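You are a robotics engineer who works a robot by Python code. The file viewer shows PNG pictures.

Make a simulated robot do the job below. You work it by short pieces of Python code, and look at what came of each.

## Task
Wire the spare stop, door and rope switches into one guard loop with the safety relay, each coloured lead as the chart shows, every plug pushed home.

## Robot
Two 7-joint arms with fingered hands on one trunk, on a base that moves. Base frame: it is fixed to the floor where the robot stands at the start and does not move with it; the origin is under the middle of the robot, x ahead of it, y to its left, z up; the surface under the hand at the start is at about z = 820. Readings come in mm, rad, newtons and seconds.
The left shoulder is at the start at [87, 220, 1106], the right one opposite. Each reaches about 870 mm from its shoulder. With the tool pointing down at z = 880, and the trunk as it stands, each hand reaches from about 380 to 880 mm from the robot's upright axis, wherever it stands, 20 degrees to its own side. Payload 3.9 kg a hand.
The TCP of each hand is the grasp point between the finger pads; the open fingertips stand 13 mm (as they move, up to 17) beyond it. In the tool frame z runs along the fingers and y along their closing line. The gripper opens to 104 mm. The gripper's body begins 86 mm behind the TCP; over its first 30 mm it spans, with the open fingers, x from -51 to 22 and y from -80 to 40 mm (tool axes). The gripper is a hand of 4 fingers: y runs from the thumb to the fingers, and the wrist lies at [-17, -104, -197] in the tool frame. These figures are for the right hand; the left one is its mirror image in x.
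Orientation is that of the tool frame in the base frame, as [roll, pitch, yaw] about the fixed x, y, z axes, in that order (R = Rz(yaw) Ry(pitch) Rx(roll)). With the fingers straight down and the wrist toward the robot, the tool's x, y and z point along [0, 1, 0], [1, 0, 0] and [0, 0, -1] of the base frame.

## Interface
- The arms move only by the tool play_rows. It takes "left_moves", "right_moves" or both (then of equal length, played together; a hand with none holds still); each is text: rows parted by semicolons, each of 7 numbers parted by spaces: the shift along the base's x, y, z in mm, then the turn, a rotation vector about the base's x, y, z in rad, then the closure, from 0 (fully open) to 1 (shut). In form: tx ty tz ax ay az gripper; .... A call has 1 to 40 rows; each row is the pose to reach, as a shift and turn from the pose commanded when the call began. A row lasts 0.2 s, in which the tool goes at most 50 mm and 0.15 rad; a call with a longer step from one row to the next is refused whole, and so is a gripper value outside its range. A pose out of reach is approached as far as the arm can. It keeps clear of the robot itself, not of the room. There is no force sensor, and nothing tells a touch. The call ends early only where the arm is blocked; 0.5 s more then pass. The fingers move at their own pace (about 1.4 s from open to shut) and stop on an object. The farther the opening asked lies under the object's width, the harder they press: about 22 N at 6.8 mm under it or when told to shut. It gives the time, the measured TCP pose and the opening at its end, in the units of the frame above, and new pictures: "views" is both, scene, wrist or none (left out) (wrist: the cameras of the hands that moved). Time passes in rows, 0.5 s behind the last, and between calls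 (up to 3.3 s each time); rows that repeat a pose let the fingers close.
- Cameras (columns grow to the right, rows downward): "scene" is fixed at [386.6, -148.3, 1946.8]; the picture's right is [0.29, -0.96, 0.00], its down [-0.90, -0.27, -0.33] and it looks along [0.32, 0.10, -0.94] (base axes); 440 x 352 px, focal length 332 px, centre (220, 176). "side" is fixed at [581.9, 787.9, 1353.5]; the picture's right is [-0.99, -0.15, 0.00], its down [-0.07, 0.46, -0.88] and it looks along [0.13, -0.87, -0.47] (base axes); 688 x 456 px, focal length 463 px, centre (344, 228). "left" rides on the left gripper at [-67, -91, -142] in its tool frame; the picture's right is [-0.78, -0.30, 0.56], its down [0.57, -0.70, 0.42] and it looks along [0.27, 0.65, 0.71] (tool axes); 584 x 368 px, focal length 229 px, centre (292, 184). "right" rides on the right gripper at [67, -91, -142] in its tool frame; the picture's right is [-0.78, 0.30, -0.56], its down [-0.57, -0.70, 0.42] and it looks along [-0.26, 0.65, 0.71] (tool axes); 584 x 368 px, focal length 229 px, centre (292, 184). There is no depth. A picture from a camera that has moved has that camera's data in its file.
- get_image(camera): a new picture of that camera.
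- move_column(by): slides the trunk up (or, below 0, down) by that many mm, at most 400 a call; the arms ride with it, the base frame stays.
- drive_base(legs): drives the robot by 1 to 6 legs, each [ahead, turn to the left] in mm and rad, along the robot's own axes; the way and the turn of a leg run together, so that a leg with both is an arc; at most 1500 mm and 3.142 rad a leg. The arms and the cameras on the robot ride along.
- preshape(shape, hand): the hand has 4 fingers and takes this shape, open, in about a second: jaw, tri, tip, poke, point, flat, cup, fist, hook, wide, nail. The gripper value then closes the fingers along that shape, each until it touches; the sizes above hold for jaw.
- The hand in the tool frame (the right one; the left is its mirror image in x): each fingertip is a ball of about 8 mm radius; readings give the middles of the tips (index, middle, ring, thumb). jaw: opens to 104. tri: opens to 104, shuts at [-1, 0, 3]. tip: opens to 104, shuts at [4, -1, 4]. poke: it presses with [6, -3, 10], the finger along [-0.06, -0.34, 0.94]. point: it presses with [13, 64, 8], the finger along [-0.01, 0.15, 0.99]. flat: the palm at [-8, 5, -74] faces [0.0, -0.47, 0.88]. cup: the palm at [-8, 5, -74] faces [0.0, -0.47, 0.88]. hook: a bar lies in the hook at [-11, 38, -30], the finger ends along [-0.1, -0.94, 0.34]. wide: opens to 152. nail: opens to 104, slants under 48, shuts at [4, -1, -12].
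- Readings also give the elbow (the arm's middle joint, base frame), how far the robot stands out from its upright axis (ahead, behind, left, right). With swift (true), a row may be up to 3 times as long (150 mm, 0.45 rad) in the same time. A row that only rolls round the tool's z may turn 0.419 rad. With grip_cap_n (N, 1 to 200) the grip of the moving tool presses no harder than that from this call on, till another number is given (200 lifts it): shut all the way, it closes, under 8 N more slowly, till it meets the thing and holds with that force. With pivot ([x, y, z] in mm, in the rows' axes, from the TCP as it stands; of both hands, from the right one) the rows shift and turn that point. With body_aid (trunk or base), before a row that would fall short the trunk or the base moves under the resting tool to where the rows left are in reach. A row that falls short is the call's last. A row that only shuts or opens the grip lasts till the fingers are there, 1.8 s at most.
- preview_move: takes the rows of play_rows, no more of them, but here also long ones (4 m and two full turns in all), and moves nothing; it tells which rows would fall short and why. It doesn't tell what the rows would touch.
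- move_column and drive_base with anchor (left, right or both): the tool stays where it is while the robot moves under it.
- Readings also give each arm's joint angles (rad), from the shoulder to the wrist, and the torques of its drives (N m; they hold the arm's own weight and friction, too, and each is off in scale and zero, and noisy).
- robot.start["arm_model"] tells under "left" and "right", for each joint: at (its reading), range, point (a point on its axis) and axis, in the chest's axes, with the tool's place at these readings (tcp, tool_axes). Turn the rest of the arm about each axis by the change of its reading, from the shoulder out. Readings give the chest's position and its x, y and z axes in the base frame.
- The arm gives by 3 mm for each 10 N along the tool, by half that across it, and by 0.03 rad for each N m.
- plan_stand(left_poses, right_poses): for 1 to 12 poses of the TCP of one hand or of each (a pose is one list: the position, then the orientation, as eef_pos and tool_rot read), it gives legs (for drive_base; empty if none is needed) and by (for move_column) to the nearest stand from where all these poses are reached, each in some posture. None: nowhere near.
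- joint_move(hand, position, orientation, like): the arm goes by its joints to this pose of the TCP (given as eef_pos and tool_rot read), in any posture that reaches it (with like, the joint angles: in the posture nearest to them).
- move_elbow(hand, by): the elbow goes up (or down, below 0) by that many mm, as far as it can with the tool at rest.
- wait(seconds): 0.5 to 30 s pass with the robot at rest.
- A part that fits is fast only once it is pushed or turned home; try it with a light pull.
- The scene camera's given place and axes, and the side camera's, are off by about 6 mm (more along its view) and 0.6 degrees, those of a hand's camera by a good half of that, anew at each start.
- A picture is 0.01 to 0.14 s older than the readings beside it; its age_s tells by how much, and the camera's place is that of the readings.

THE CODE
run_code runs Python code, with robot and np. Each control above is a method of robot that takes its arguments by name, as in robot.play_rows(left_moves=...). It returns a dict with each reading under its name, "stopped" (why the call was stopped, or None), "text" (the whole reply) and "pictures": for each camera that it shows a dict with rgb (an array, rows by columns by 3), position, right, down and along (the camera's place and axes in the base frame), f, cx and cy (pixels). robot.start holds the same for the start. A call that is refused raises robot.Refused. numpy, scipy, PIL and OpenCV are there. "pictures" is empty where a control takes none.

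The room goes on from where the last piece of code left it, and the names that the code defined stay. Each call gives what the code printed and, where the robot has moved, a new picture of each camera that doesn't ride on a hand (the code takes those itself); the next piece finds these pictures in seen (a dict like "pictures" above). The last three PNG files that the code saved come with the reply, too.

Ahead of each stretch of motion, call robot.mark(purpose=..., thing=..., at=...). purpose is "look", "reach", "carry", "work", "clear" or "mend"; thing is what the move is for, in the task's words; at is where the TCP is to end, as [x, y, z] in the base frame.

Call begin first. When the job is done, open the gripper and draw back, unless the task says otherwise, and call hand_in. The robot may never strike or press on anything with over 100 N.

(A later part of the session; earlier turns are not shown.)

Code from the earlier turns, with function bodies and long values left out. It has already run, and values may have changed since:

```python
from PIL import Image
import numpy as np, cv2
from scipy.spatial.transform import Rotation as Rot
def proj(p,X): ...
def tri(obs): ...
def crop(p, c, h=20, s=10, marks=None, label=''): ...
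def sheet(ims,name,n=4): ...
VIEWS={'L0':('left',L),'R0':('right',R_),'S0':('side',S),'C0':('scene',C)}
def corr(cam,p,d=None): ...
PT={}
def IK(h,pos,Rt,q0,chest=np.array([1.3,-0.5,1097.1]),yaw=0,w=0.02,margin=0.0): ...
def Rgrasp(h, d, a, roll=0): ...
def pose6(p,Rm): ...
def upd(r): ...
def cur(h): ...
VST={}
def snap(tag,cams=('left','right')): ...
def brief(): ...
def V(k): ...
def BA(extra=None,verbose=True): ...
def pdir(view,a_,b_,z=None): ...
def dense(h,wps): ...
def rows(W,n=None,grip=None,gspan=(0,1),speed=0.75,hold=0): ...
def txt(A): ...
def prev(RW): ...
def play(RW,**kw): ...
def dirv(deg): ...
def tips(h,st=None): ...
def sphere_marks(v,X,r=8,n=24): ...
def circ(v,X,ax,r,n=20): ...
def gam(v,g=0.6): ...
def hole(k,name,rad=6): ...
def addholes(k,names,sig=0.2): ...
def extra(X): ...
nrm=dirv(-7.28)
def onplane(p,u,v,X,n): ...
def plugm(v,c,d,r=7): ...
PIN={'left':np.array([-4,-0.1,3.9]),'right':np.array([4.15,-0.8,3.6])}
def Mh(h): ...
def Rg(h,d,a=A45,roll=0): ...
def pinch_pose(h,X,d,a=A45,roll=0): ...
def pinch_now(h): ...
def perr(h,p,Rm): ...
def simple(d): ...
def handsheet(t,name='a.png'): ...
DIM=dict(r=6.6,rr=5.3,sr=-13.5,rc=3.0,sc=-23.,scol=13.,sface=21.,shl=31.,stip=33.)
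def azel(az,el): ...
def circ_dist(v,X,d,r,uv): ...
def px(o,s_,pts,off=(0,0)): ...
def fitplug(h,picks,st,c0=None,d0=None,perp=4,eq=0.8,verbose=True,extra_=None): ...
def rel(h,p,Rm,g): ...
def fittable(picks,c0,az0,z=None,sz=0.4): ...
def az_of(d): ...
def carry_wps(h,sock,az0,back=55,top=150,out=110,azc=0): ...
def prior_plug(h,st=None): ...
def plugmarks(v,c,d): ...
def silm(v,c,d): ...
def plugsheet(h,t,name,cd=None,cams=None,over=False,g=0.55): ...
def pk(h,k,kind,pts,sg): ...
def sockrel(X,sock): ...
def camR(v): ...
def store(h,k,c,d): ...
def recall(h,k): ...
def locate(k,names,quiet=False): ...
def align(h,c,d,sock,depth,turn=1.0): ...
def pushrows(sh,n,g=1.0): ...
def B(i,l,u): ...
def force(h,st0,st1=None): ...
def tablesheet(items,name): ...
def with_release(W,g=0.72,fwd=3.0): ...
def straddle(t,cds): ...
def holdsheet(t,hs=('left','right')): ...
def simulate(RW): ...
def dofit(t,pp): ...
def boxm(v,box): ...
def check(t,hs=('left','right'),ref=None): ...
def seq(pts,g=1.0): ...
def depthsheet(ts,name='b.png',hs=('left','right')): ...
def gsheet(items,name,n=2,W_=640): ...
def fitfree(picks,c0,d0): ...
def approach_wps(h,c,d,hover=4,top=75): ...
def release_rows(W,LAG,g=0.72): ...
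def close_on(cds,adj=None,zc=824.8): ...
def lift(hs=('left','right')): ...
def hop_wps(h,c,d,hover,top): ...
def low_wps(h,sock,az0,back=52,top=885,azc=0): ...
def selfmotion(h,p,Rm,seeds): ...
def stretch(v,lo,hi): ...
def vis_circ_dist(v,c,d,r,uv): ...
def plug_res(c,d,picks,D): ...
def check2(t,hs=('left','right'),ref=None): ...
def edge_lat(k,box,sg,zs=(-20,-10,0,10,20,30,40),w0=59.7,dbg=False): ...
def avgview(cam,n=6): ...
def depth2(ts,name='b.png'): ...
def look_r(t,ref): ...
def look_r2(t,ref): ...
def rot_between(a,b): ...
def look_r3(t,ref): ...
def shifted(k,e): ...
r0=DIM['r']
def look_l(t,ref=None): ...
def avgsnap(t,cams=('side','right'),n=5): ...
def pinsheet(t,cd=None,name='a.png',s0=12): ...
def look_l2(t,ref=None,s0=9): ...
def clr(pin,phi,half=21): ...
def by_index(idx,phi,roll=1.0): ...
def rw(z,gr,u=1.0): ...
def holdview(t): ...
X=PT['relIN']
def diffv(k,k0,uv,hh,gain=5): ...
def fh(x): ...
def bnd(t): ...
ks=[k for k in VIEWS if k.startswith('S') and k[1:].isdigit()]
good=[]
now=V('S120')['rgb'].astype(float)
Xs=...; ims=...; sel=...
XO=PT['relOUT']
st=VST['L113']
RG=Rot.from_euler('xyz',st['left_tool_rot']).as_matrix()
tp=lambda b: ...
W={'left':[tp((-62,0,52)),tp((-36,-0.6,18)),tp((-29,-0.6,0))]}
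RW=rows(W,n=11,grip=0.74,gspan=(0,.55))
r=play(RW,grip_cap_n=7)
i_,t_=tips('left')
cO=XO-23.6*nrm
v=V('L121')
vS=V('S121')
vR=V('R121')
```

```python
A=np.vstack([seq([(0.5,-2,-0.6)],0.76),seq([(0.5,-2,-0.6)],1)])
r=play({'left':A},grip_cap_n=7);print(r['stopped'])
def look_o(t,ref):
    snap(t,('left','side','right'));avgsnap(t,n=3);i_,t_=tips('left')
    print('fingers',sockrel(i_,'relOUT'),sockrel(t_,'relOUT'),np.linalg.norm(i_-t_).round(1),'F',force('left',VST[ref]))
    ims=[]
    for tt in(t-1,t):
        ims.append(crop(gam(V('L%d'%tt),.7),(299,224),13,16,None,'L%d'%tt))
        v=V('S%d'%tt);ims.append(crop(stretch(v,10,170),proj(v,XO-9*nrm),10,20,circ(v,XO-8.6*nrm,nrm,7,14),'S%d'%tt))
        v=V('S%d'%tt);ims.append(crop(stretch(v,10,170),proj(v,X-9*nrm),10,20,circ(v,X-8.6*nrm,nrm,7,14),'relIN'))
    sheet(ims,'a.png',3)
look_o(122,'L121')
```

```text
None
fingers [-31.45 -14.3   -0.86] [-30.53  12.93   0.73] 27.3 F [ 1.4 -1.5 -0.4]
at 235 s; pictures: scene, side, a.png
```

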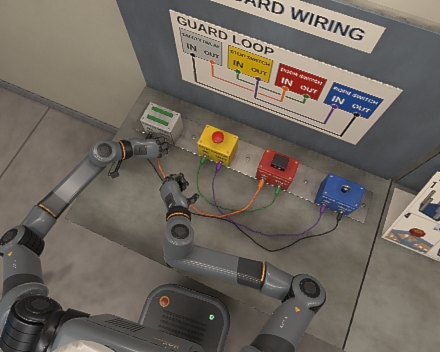

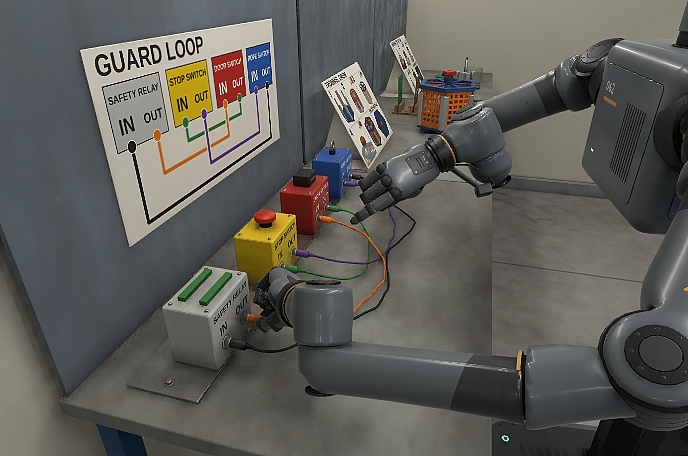

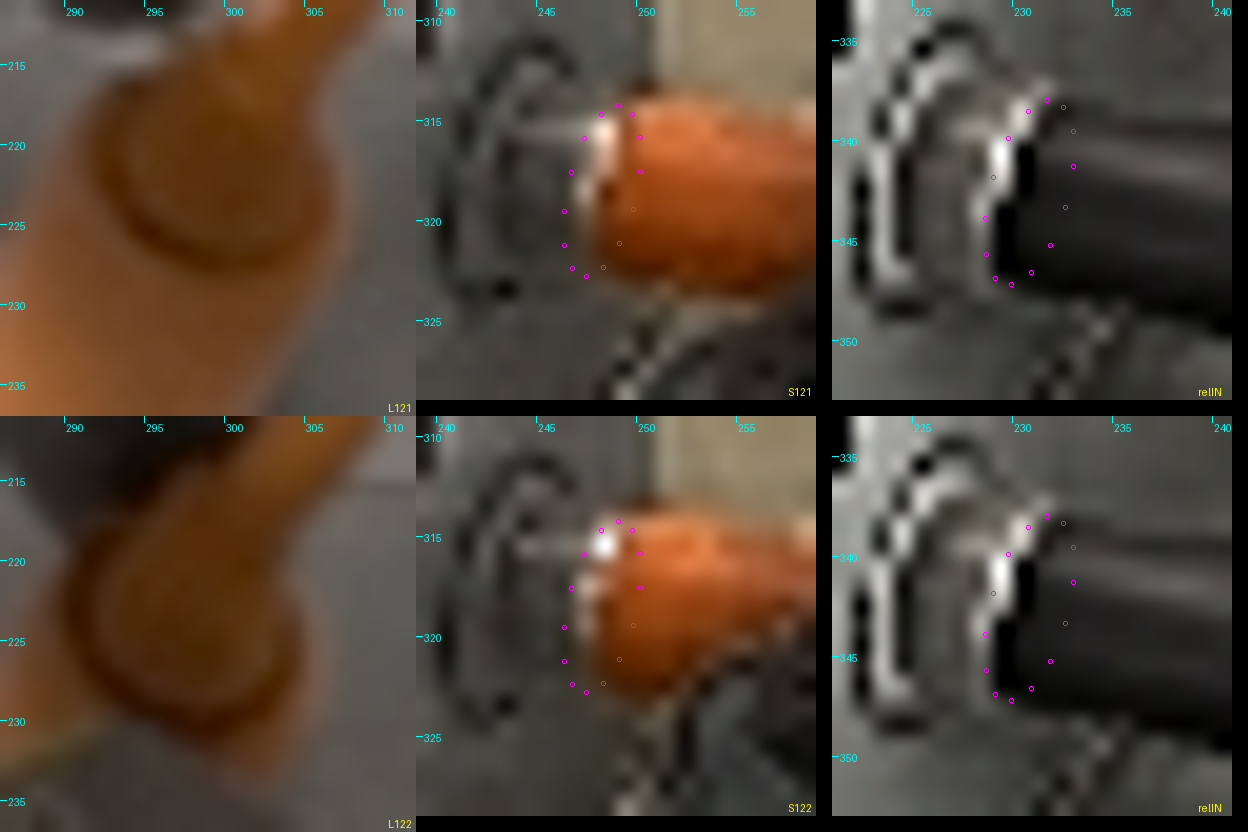

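```python
robot.mark(purpose='work',thing='orange lead, plug at relay OUT: press home',at=[float(x) for x in cur('left')[0]+B(4,0,0)])
r=play({'left':seq([(0,0,-0.1),(0.3,0,-0.3),(0.8,0,-0.4),(3,0,-0.4),(6,0,-0.3),(9,0,-0.2),(10.5,0,-0.2)])},grip_cap_n=200);print(r['stopped'])
look_o(123,'L121')
```

```text
None
fingers [-27.94 -11.9   -0.86] [-27.86  10.89   1.92] 23.0 F [20.2 -4.3  0. ]
at 236 s; pictures: scene, side, a.png
```

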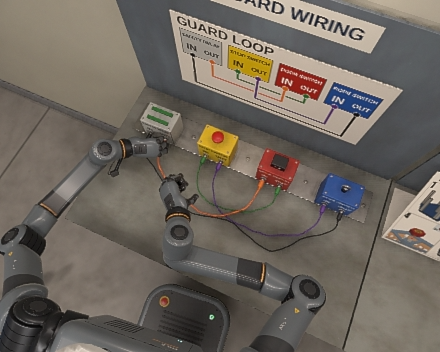

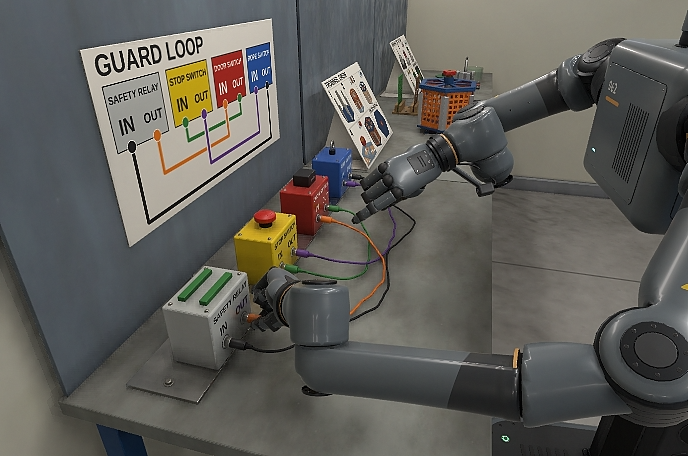

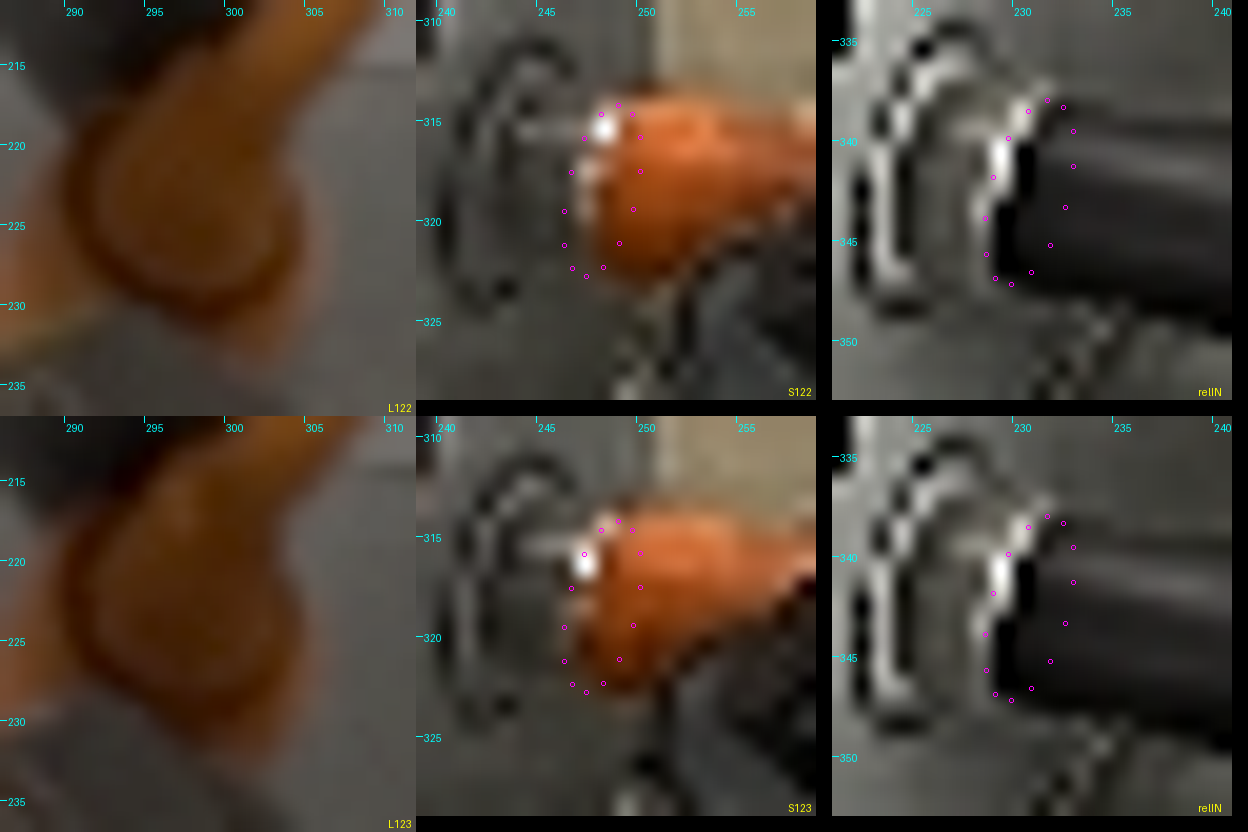

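```python
r=play({'left':seq([(0.5,0.7,0),(2,1.0,0),(3,1.0,0)])});print(r['stopped'])
look_o(124,'L121')
def bo(t):
    a=V('S%d'%t)['rgb'].astype(float);return np.round(a[315:323,244:251].mean(2)).astype(int)
print(np.hstack([bo(53),np.zeros((8,1),int),bo(123),np.zeros((8,1),int),bo(124)]))
ims=[crop(stretch(V(k),10,170),proj(V(k),XO-6*nrm),8,20,circ(V(k),XO-8.6*nrm,nrm,7,14),k) for k in [k for k in('S47','S48','S49','S50','S53','S122','S123','S124') if k in VIEWS]]
sheet(ims,'b.png',4)
```

```text
None
fingers [-28.8  -13.21  -0.06] [-28.12  11.04   0.38] 24.3 F [27.7 -6.  -2.3]
[[ 71  78  86 246  92 120 119   0  62  83  92 125  67  80  87   0  64  84  91 149  71  86  89]
 [ 63  92 105 101 111 119 123   0  42  49  46 245  50  71  79   0  43  49  45 233  54  75  83]
 [ 61  55 132  76 103 105 111   0  49  51  40  59  52  56  59   0  49  49  44 102  51  58  62]
 [ 67  55 152  83  94  96 101   0  41  43  65  79  50  55  59   0  42  42  75  46  52  56  50]
 [ 58  56  93  83  87  91  96   0  36  39  55  46  49  53  42   0  36  37  73  34  50  55  42]
 [ 57  58  58  71  76  81  89   0  33  41  50  27  39  41  32   0  35  39  59  29  38  40  32]
 [ 55  57  57  68  70  73  73   0  36  38  38  36  34  40  30   0  35  38  41  26  34  38  28]
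 [ 55  67  66  54  54  61  67   0  44  48  45  43  33  25  33   0  50  46  47  49  26  19  47]]
at 237 s; pictures: scene, side, a.png, b.png
```

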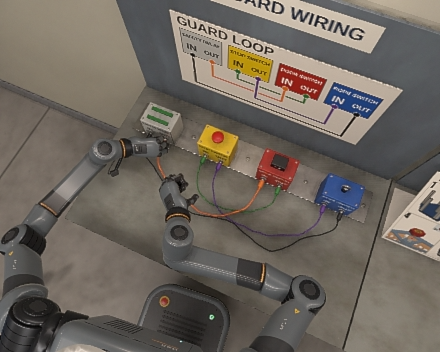

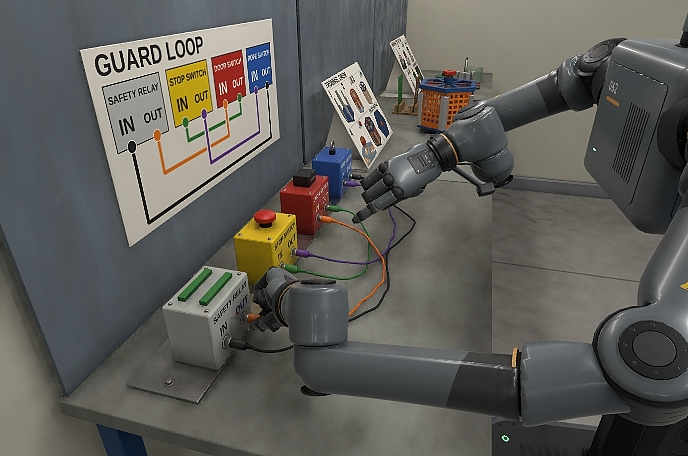

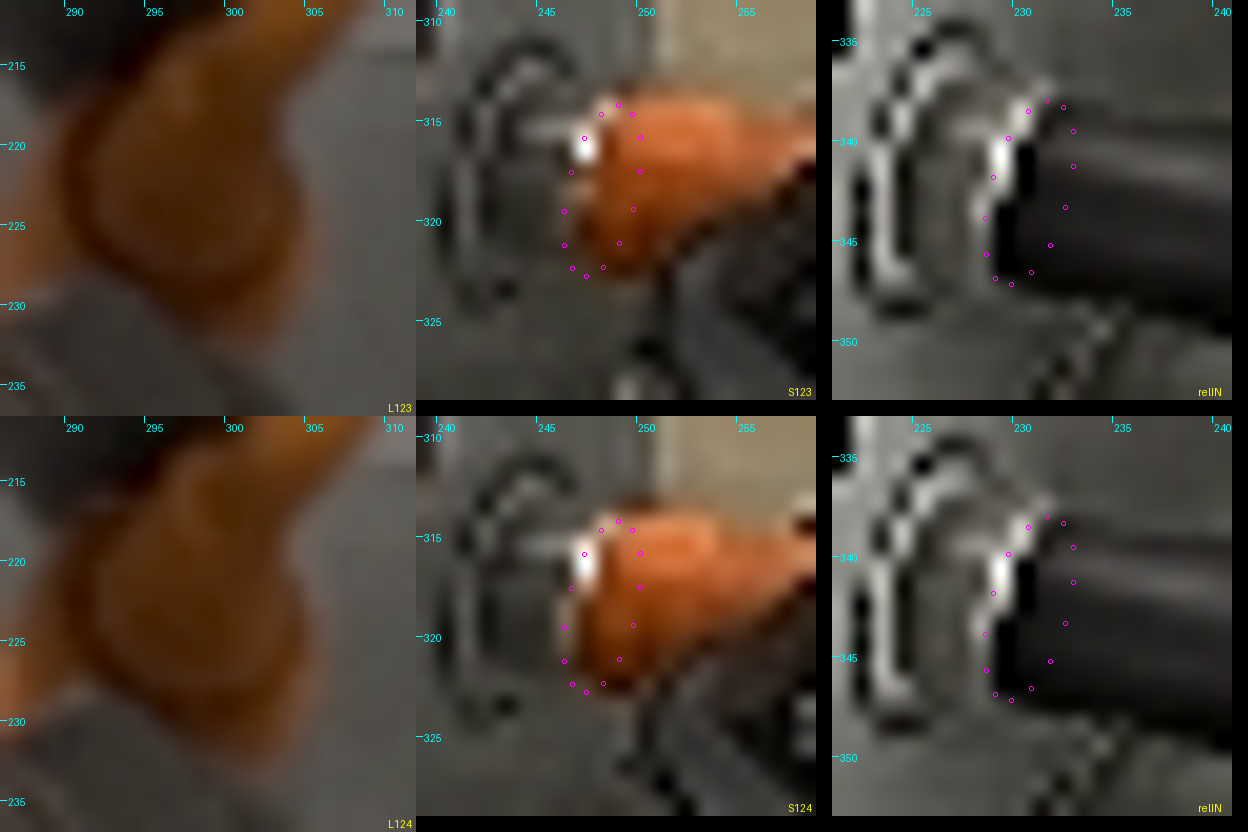

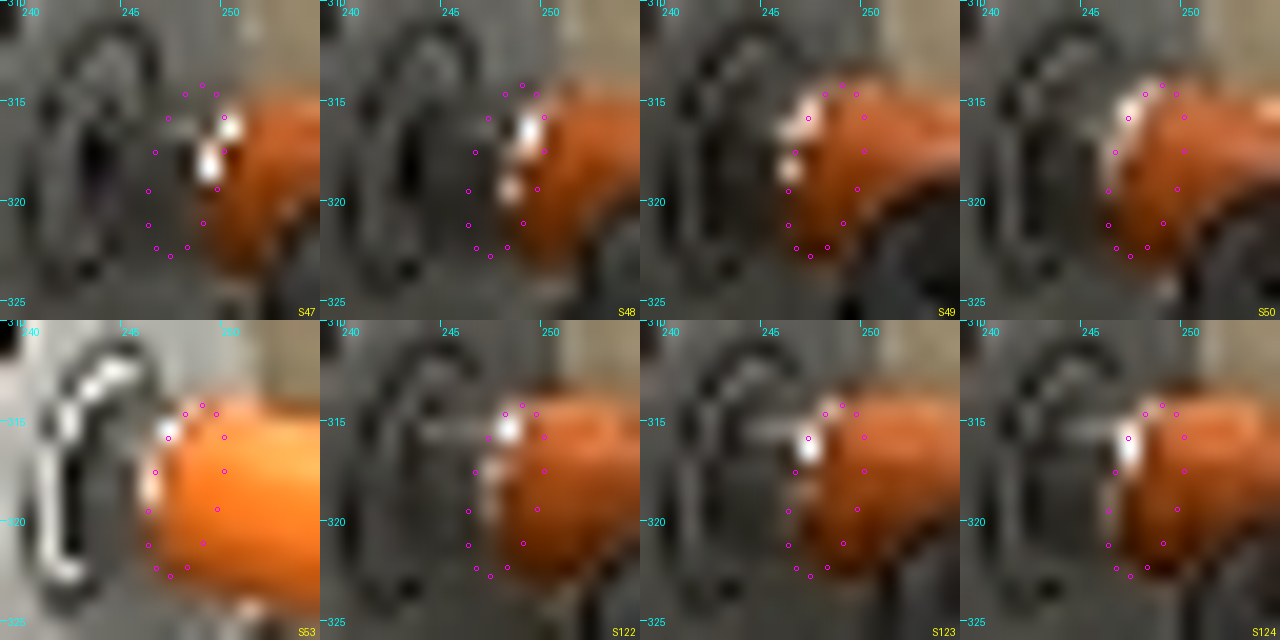

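```python
r=play({'left':seq([(-0.4,1.4,0),(-0.8,2.8,0)])});print(r['stopped'])
look_o(125,'L121')
print(np.hstack([bo(50),np.zeros((8,1),int),bo(124),np.zeros((8,1),int),bo(125)]))
ims=[crop(stretch(V(k),10,170),proj(V(k),XO-9*nrm),8,20,circ(V(k),XO-8.6*nrm,nrm,7,14),k) for k in ('S49','S50','S124','S125')]
sheet(ims,'b.png',4)
```

```text
None
fingers [-29.04 -14.14   0.46] [-27.28  11.12   1.36] 25.3 F [24.7 -1.9 -1. ]
[[ 54  59  74 156  89  78  87   0  64  84  91 149  71  86  89   0  68  87  79 187  65  81  81]
 [ 49  75  80 114  68  84  84   0  43  49  45 233  54  75  83   0  41  48  57  71  64  77  86]
 [ 42  37 104  86  60  68  71   0  49  49  44 102  51  58  62   0  44  40 108  86  58  60  65]
 [ 40  38  84  44  57  62  59   0  42  42  75  46  52  56  50   0  41  37  67  45  54  56  53]
 [ 36  37  65  50  56  57  50   0  36  37  73  34  50  55  42   0  35  34  80  43  51  55  45]
 [ 33  34  34  42  43  53  48   0  35  39  59  29  38  40  32   0  35  38  51  39  41  46  36]
 [ 33  34  29  36  41  37  50   0  35  38  41  26  34  38  28   0  30  31  35  39  40  30  43]
 [ 37  39  42  34  34  30  39   0  50  46  47  49  26  19  47   0  37  37  37  44  33  30  43]]
at 238 s; pictures: scene, side, a.png, b.png
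```

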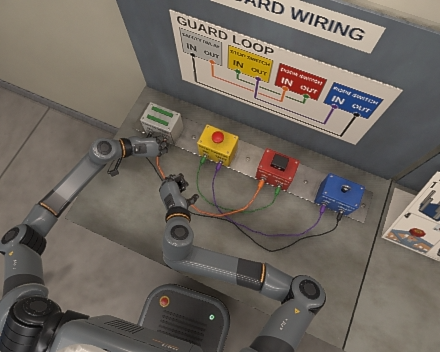

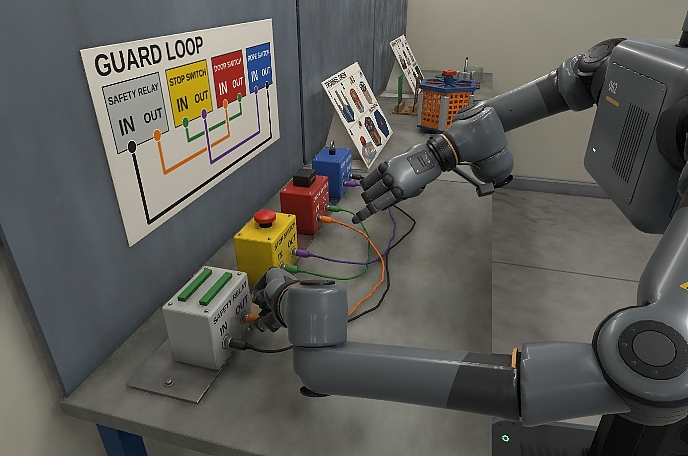

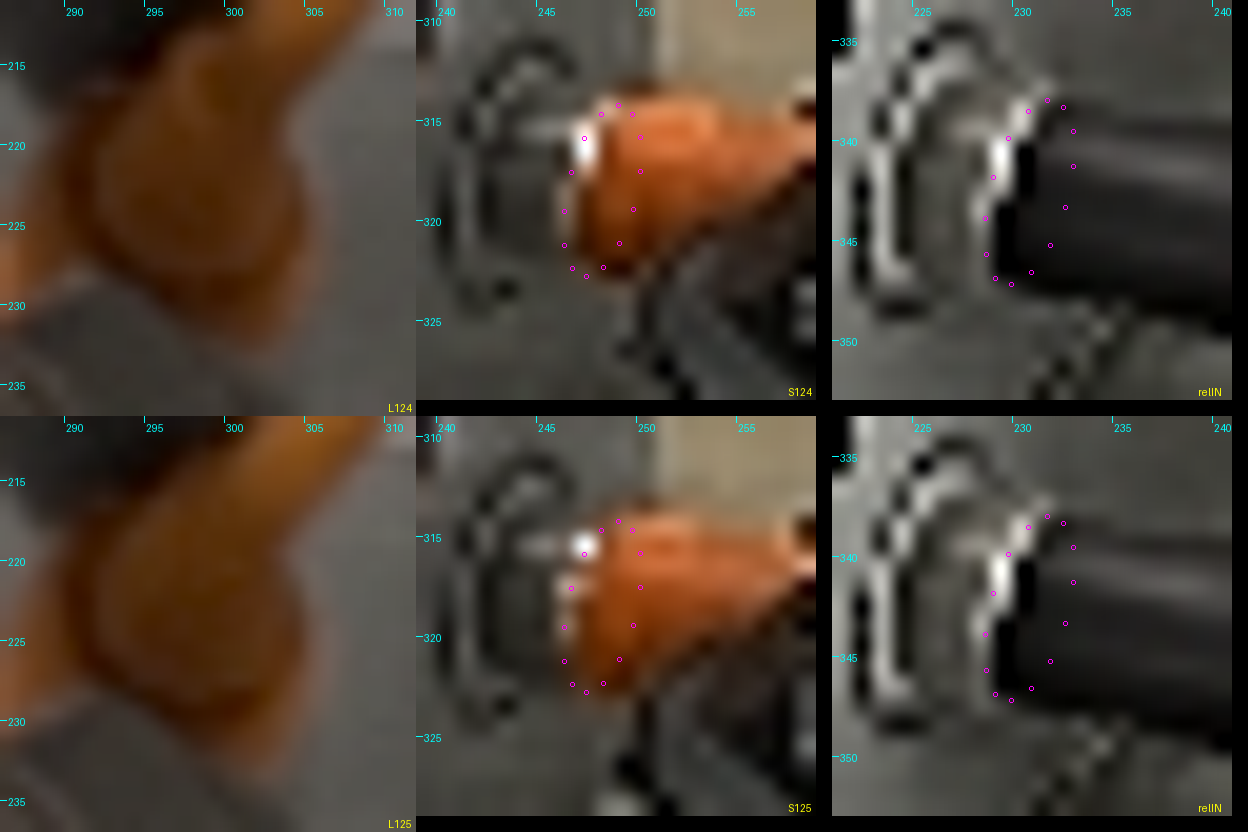

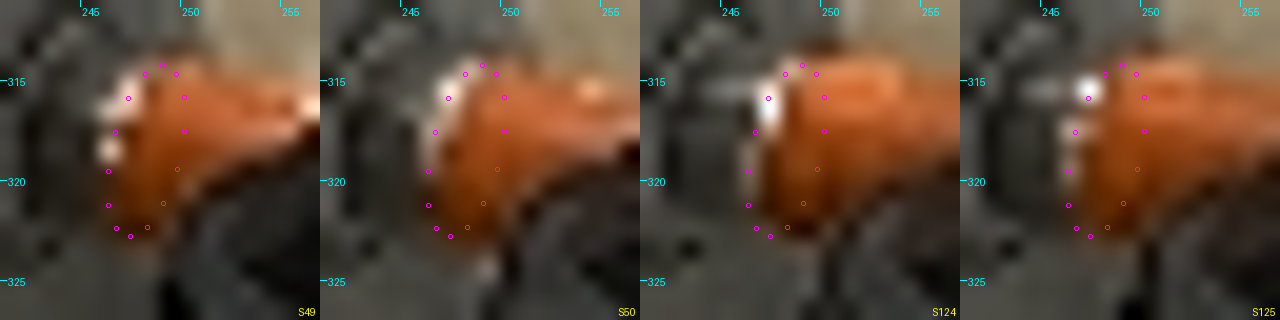

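```python
robot.mark(purpose='work',thing='orange lead, plug at relay OUT: light pull',at=[float(x) for x in cur('left')[0]+B(-3,0,0)])
r=play({'left':seq([(-4,0,0),(-8,0,0),(-11,0,0),(-12.8,0,0)])});print(r['stopped'])
look_o(126,'L121')
print(np.hstack([bo(50),np.zeros((8,1),int),bo(125),np.zeros((8,1),int),bo(126)]))
```

```text
None
fingers [-30.04  -9.56  -1.29] [-28.02  13.42   2.92] 23.4 F [1.8 1.1 1.8]
[[ 54  59  74 156  89  78  87   0  68  87  79 187  65  81  81   0  57  71  67 186  66  82  81]
 [ 49  75  80 114  68  84  84   0  41  48  57  71  64  77  86   0  43  49  92 119  62  78  87]
 [ 42  37 104  86  60  68  71   0  44  40 108  86  58  60  65   0  45  40  95  46  60  62  68]
 [ 40  38  84  44  57  62  59   0  41  37  67  45  54  56  53   0  41  36 108  52  54  60  54]
 [ 36  37  65  50  56  57  50   0  35  34  80  43  51  55  45   0  39  37  48  46  51  58  44]
 [ 33  34  34  42  43  53  48   0  35  38  51  39  41  46  36   0  38  40  39  41  43  49  40]
 [ 33  34  29  36  41  37  50   0  30  31  35  39  40  30  43   0  35  37  38  37  42  32  41]
 [ 37  39  42  34  34  30  39   0  37  37  37  44  33  30  43   0  39  44  49  37  36  35  42]]
at 239 s; pictures: scene, side, a.png
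```

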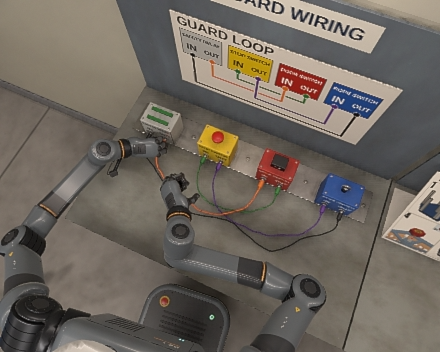

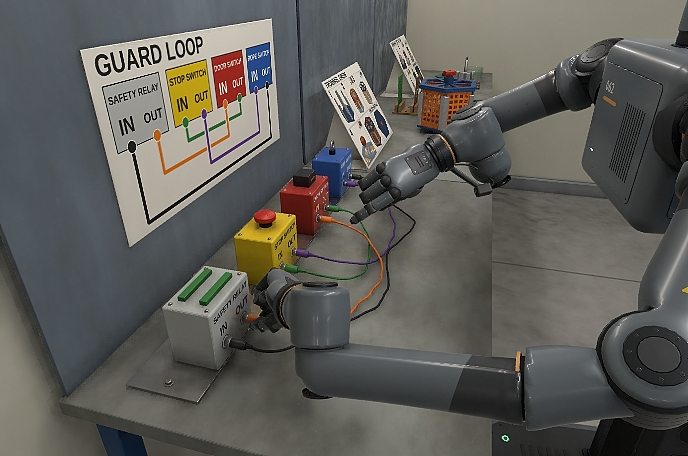

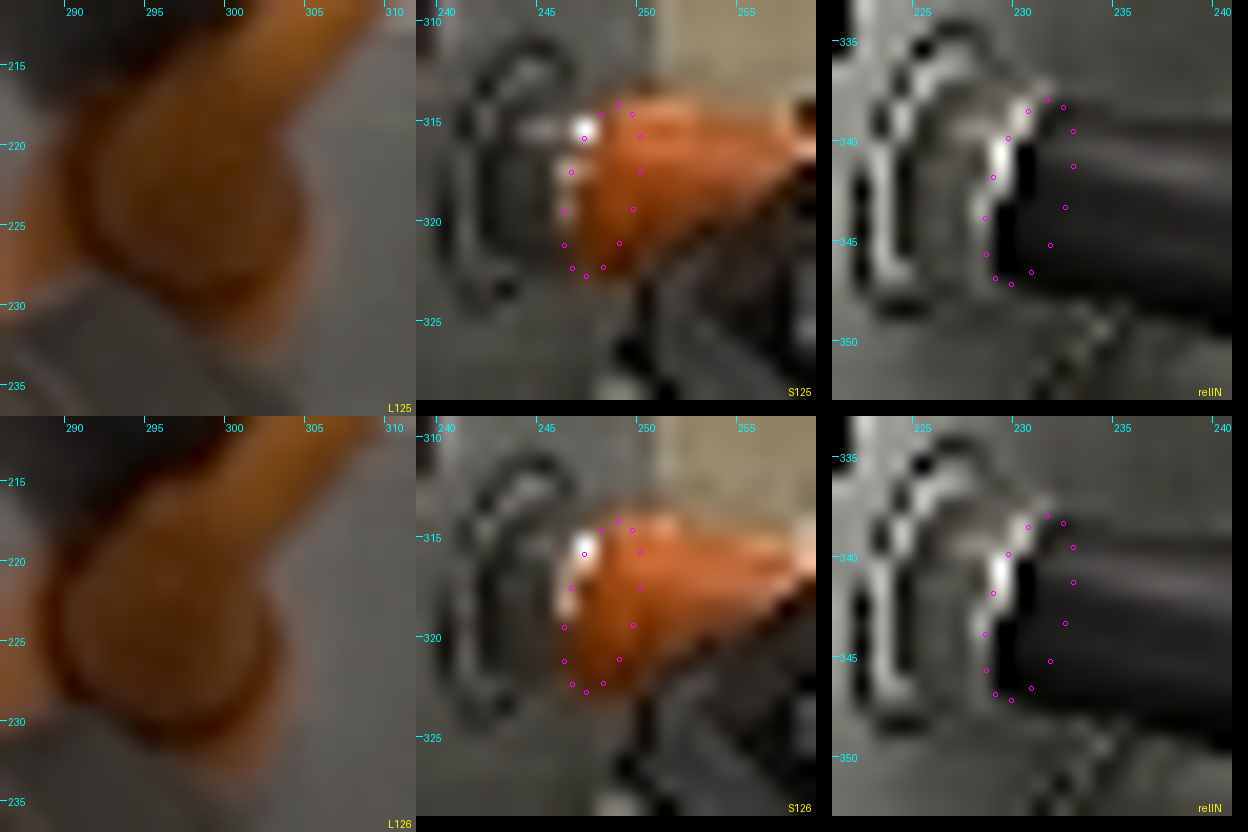

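```python
r=play({'left':seq([(-1.3,-0.3,0),(-2.4,-0.5,0)])});print(r['stopped'])
look_o(127,'L121')
print(np.hstack([bo(50),np.zeros((8,1),int),bo(126),np.zeros((8,1),int),bo(127)]))
```

```text
None
fingers [-30.54  -9.12  -1.42] [-28.63  13.86   2.84] 23.4 F [-2.4 -0.1  0.6]
[[ 54  59  74 156  89  78  87   0  57  71  67 186  66  82  81   0  55  67  69 159  67  84  84]
 [ 49  75  80 114  68  84  84   0  43  49  92 119  62  78  87   0  43  43 106 114  61  76  82]
 [ 42  37 104  86  60  68  71   0  45  40  95  46  60  62  68   0  53  36 122  45  57  60  67]
 [ 40  38  84  44  57  62  59   0  41  36 108  52  54  60  54   0  38  37  61  51  53  56  52]
 [ 36  37  65  50  56  57  50   0  39  37  48  46  51  58  44   0  36  41  48  46  51  52  44]
 [ 33  34  34  42  43  53  48   0  38  40  39  41  43  49  40   0  35  38  29  40  42  34  38]
 [ 33  34  29  36  41  37  50   0  35  37  38  37  42  32  41   0  34  35  40  33  42  28  46]
 [ 37  39  42  34  34  30  39   0  39  44  49  37  36  35  42   0  40  41  45  29  27  37  38]]
at 240 s; pictures: scene, side, a.png
```

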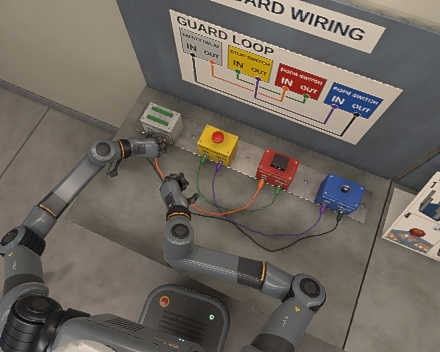

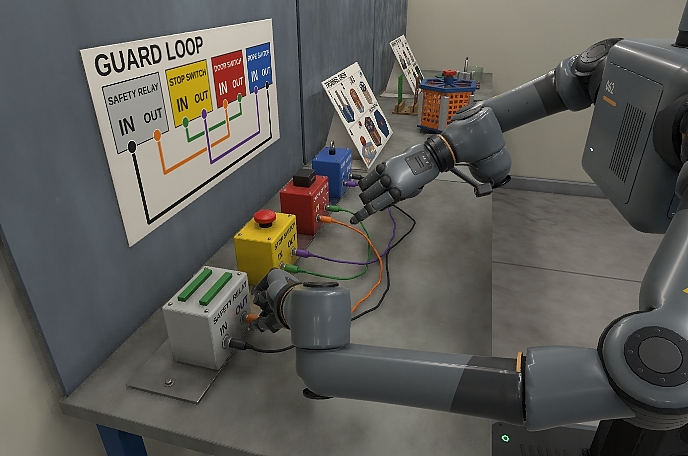

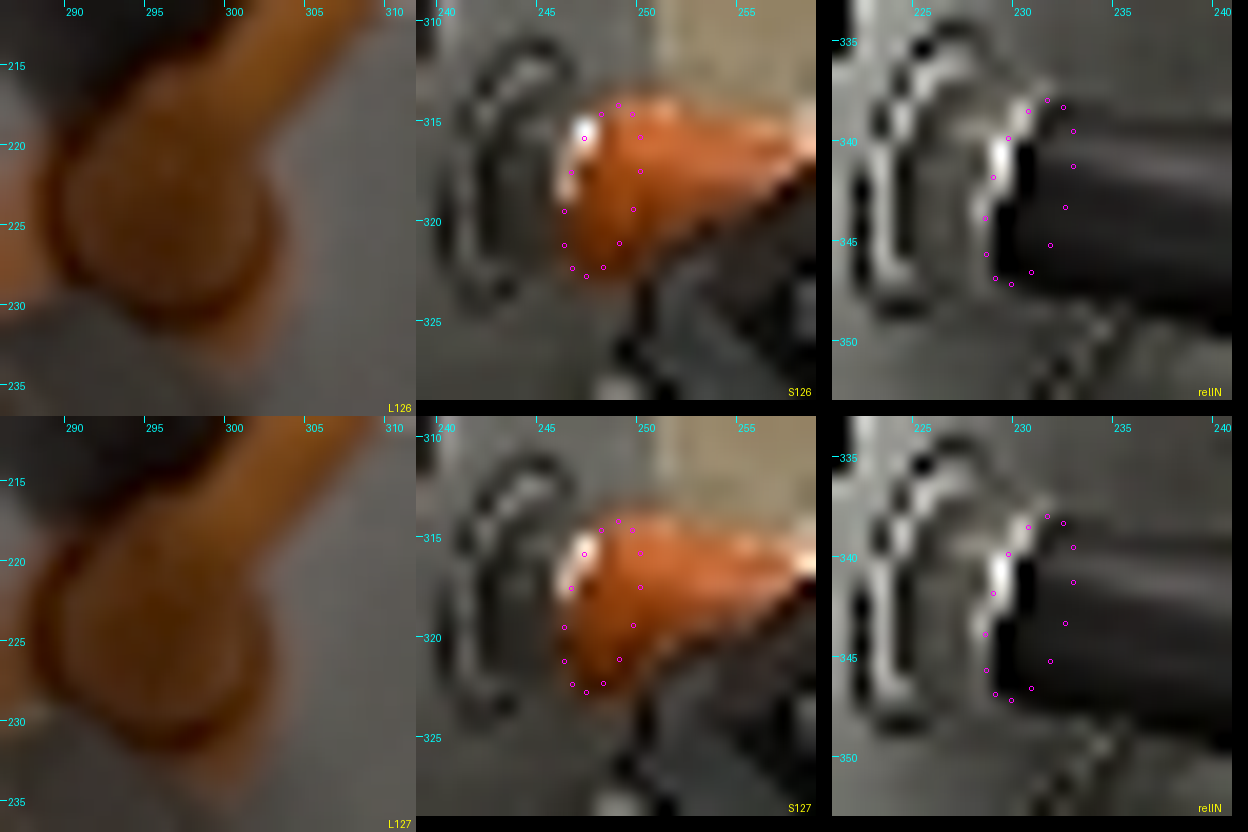

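```python
pL,RL=cur('left')
robot.mark(purpose='clear',thing='orange lead, plug at relay OUT',at=[float(x) for x in pL+B(-140,90,150)])
A=np.vstack([seq([(2.6,0,0)]),seq([(2.6,0,0)],0.73)])
r=play({'left':A});print(r['stopped'])
pL,RL=cur('left')
W={'left':[(pL+B(-12,0,34),RL),(pL+B(-50,20,85),RL),(pL+B(-140,90,150),RL)]}
RW=rows(W,n=10,grip=0.3,gspan=(0.5,1));prev(RW)
r=play(RW);print(r['stopped'])
snap(128,('left','side','right','scene'));avgsnap(128,cams=('side','left','right'),n=6)
Image.fromarray(cv2.resize(gam(V('L128'),.7)['rgb'],None,fx=2,fy=2,interpolation=cv2.INTER_CUBIC)).save('a.png')
ims=[]
names=('relIN','relOUT','stopIN','stopOUT','doorIN','doorOUT','ropeIN','ropeOUT');refs=('S120','S53','S36','S20','S51','S36','S20','S98')
for half in(0,4):
  for ksel in(refs[half:half+4],('S128',)*4):
    for n,k in zip(names[half:half+4],ksel):
        v=V(k);Xs=PT[n];ims.append(crop(stretch(v,10,170),proj(v,Xs-9*nrm),9,16,circ(v,Xs-8.6*nrm,nrm,7,14),k+n))
sheet(ims,'b.png',4)
```

```text
None
10 rows: every row is in reach
left fingertips at the last pose, as now bent (base frame): [[678.0, 300.0, 1010.0], [655.0, 333.0, 1055.0], [663.0, 340.0, 1072.0], [680.0, 343.0, 1008.0]]
None
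at 244 s; pictures: scene, side, a.png, b.png
```

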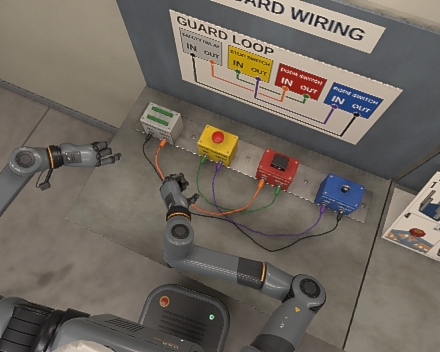

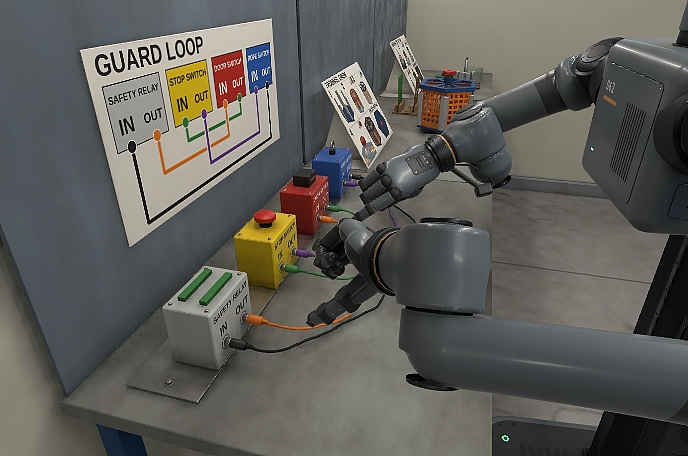

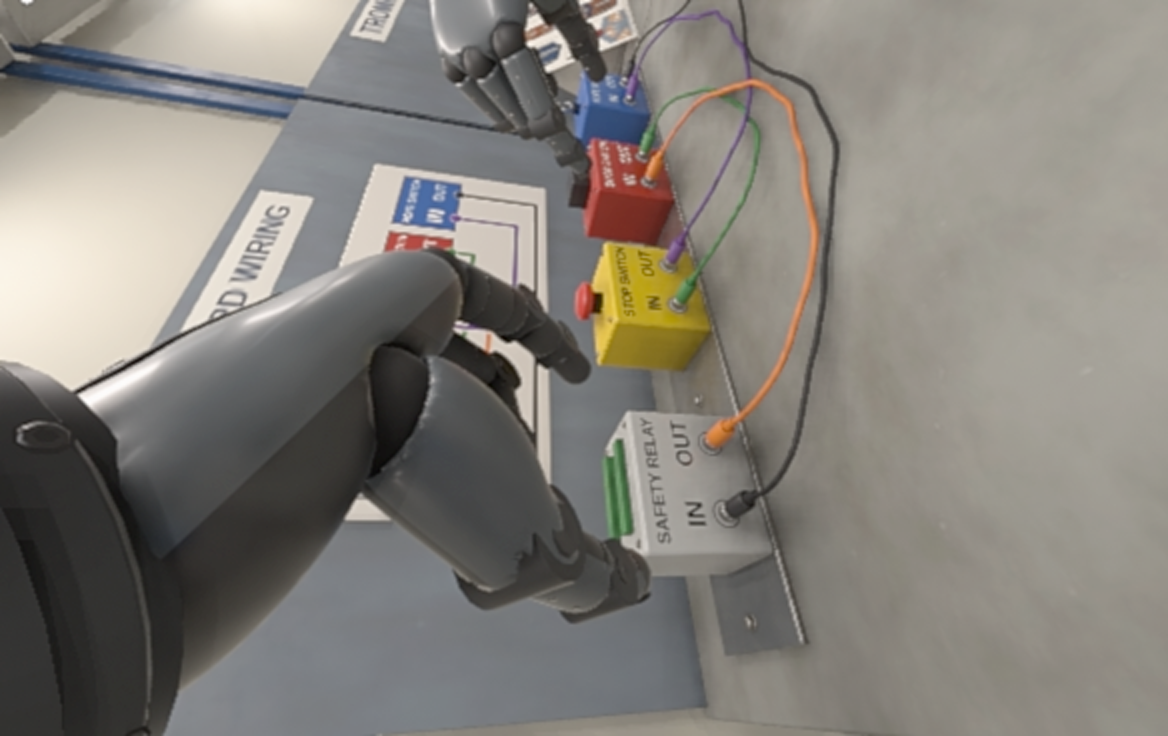

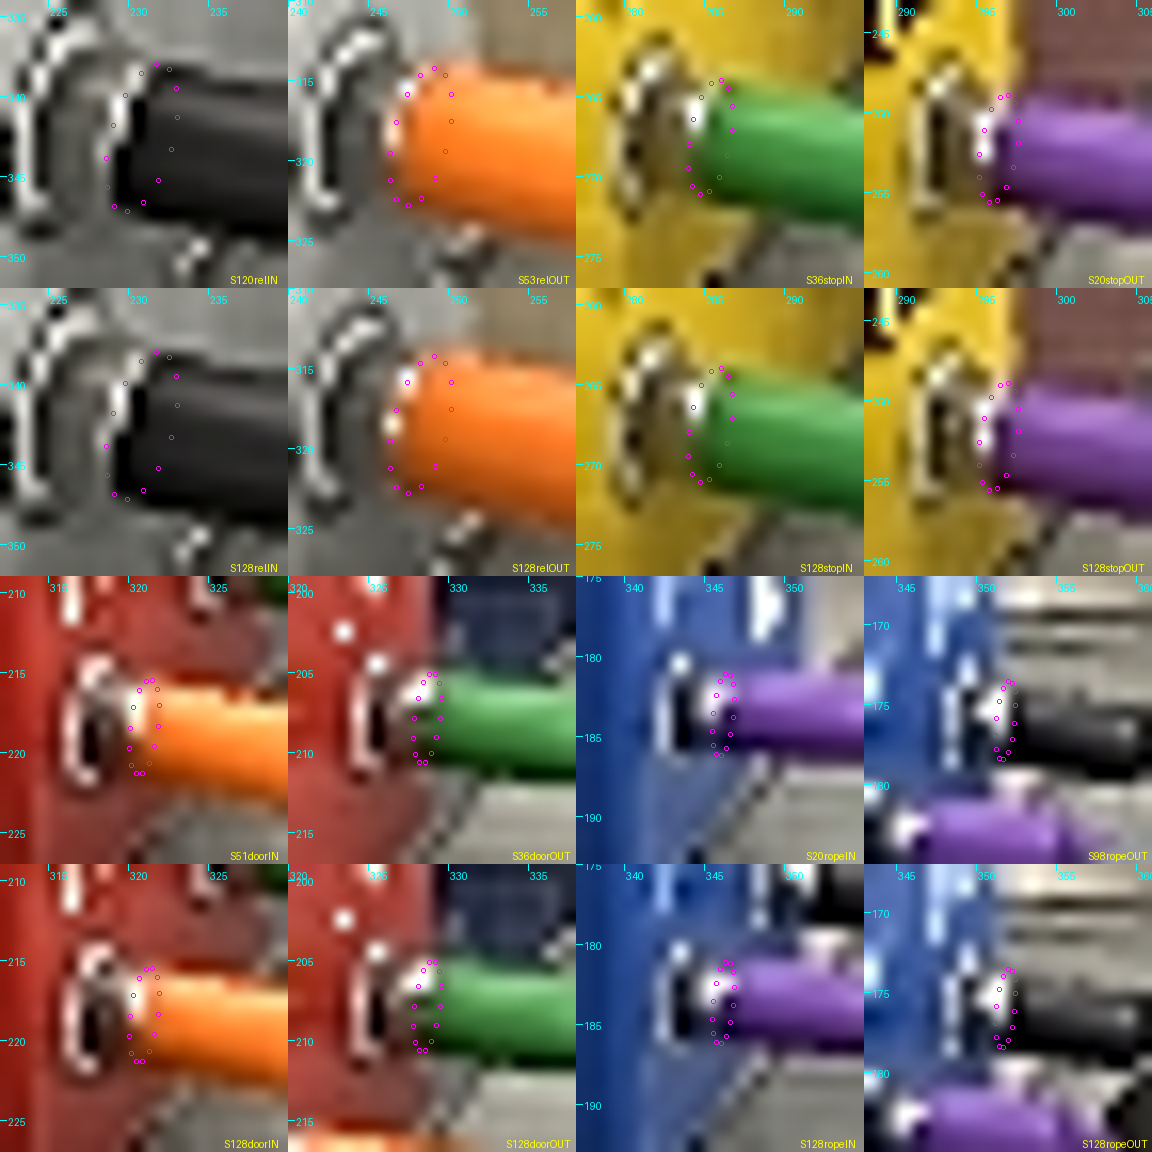

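Request:
hand_in()

```text
Handed in.
```

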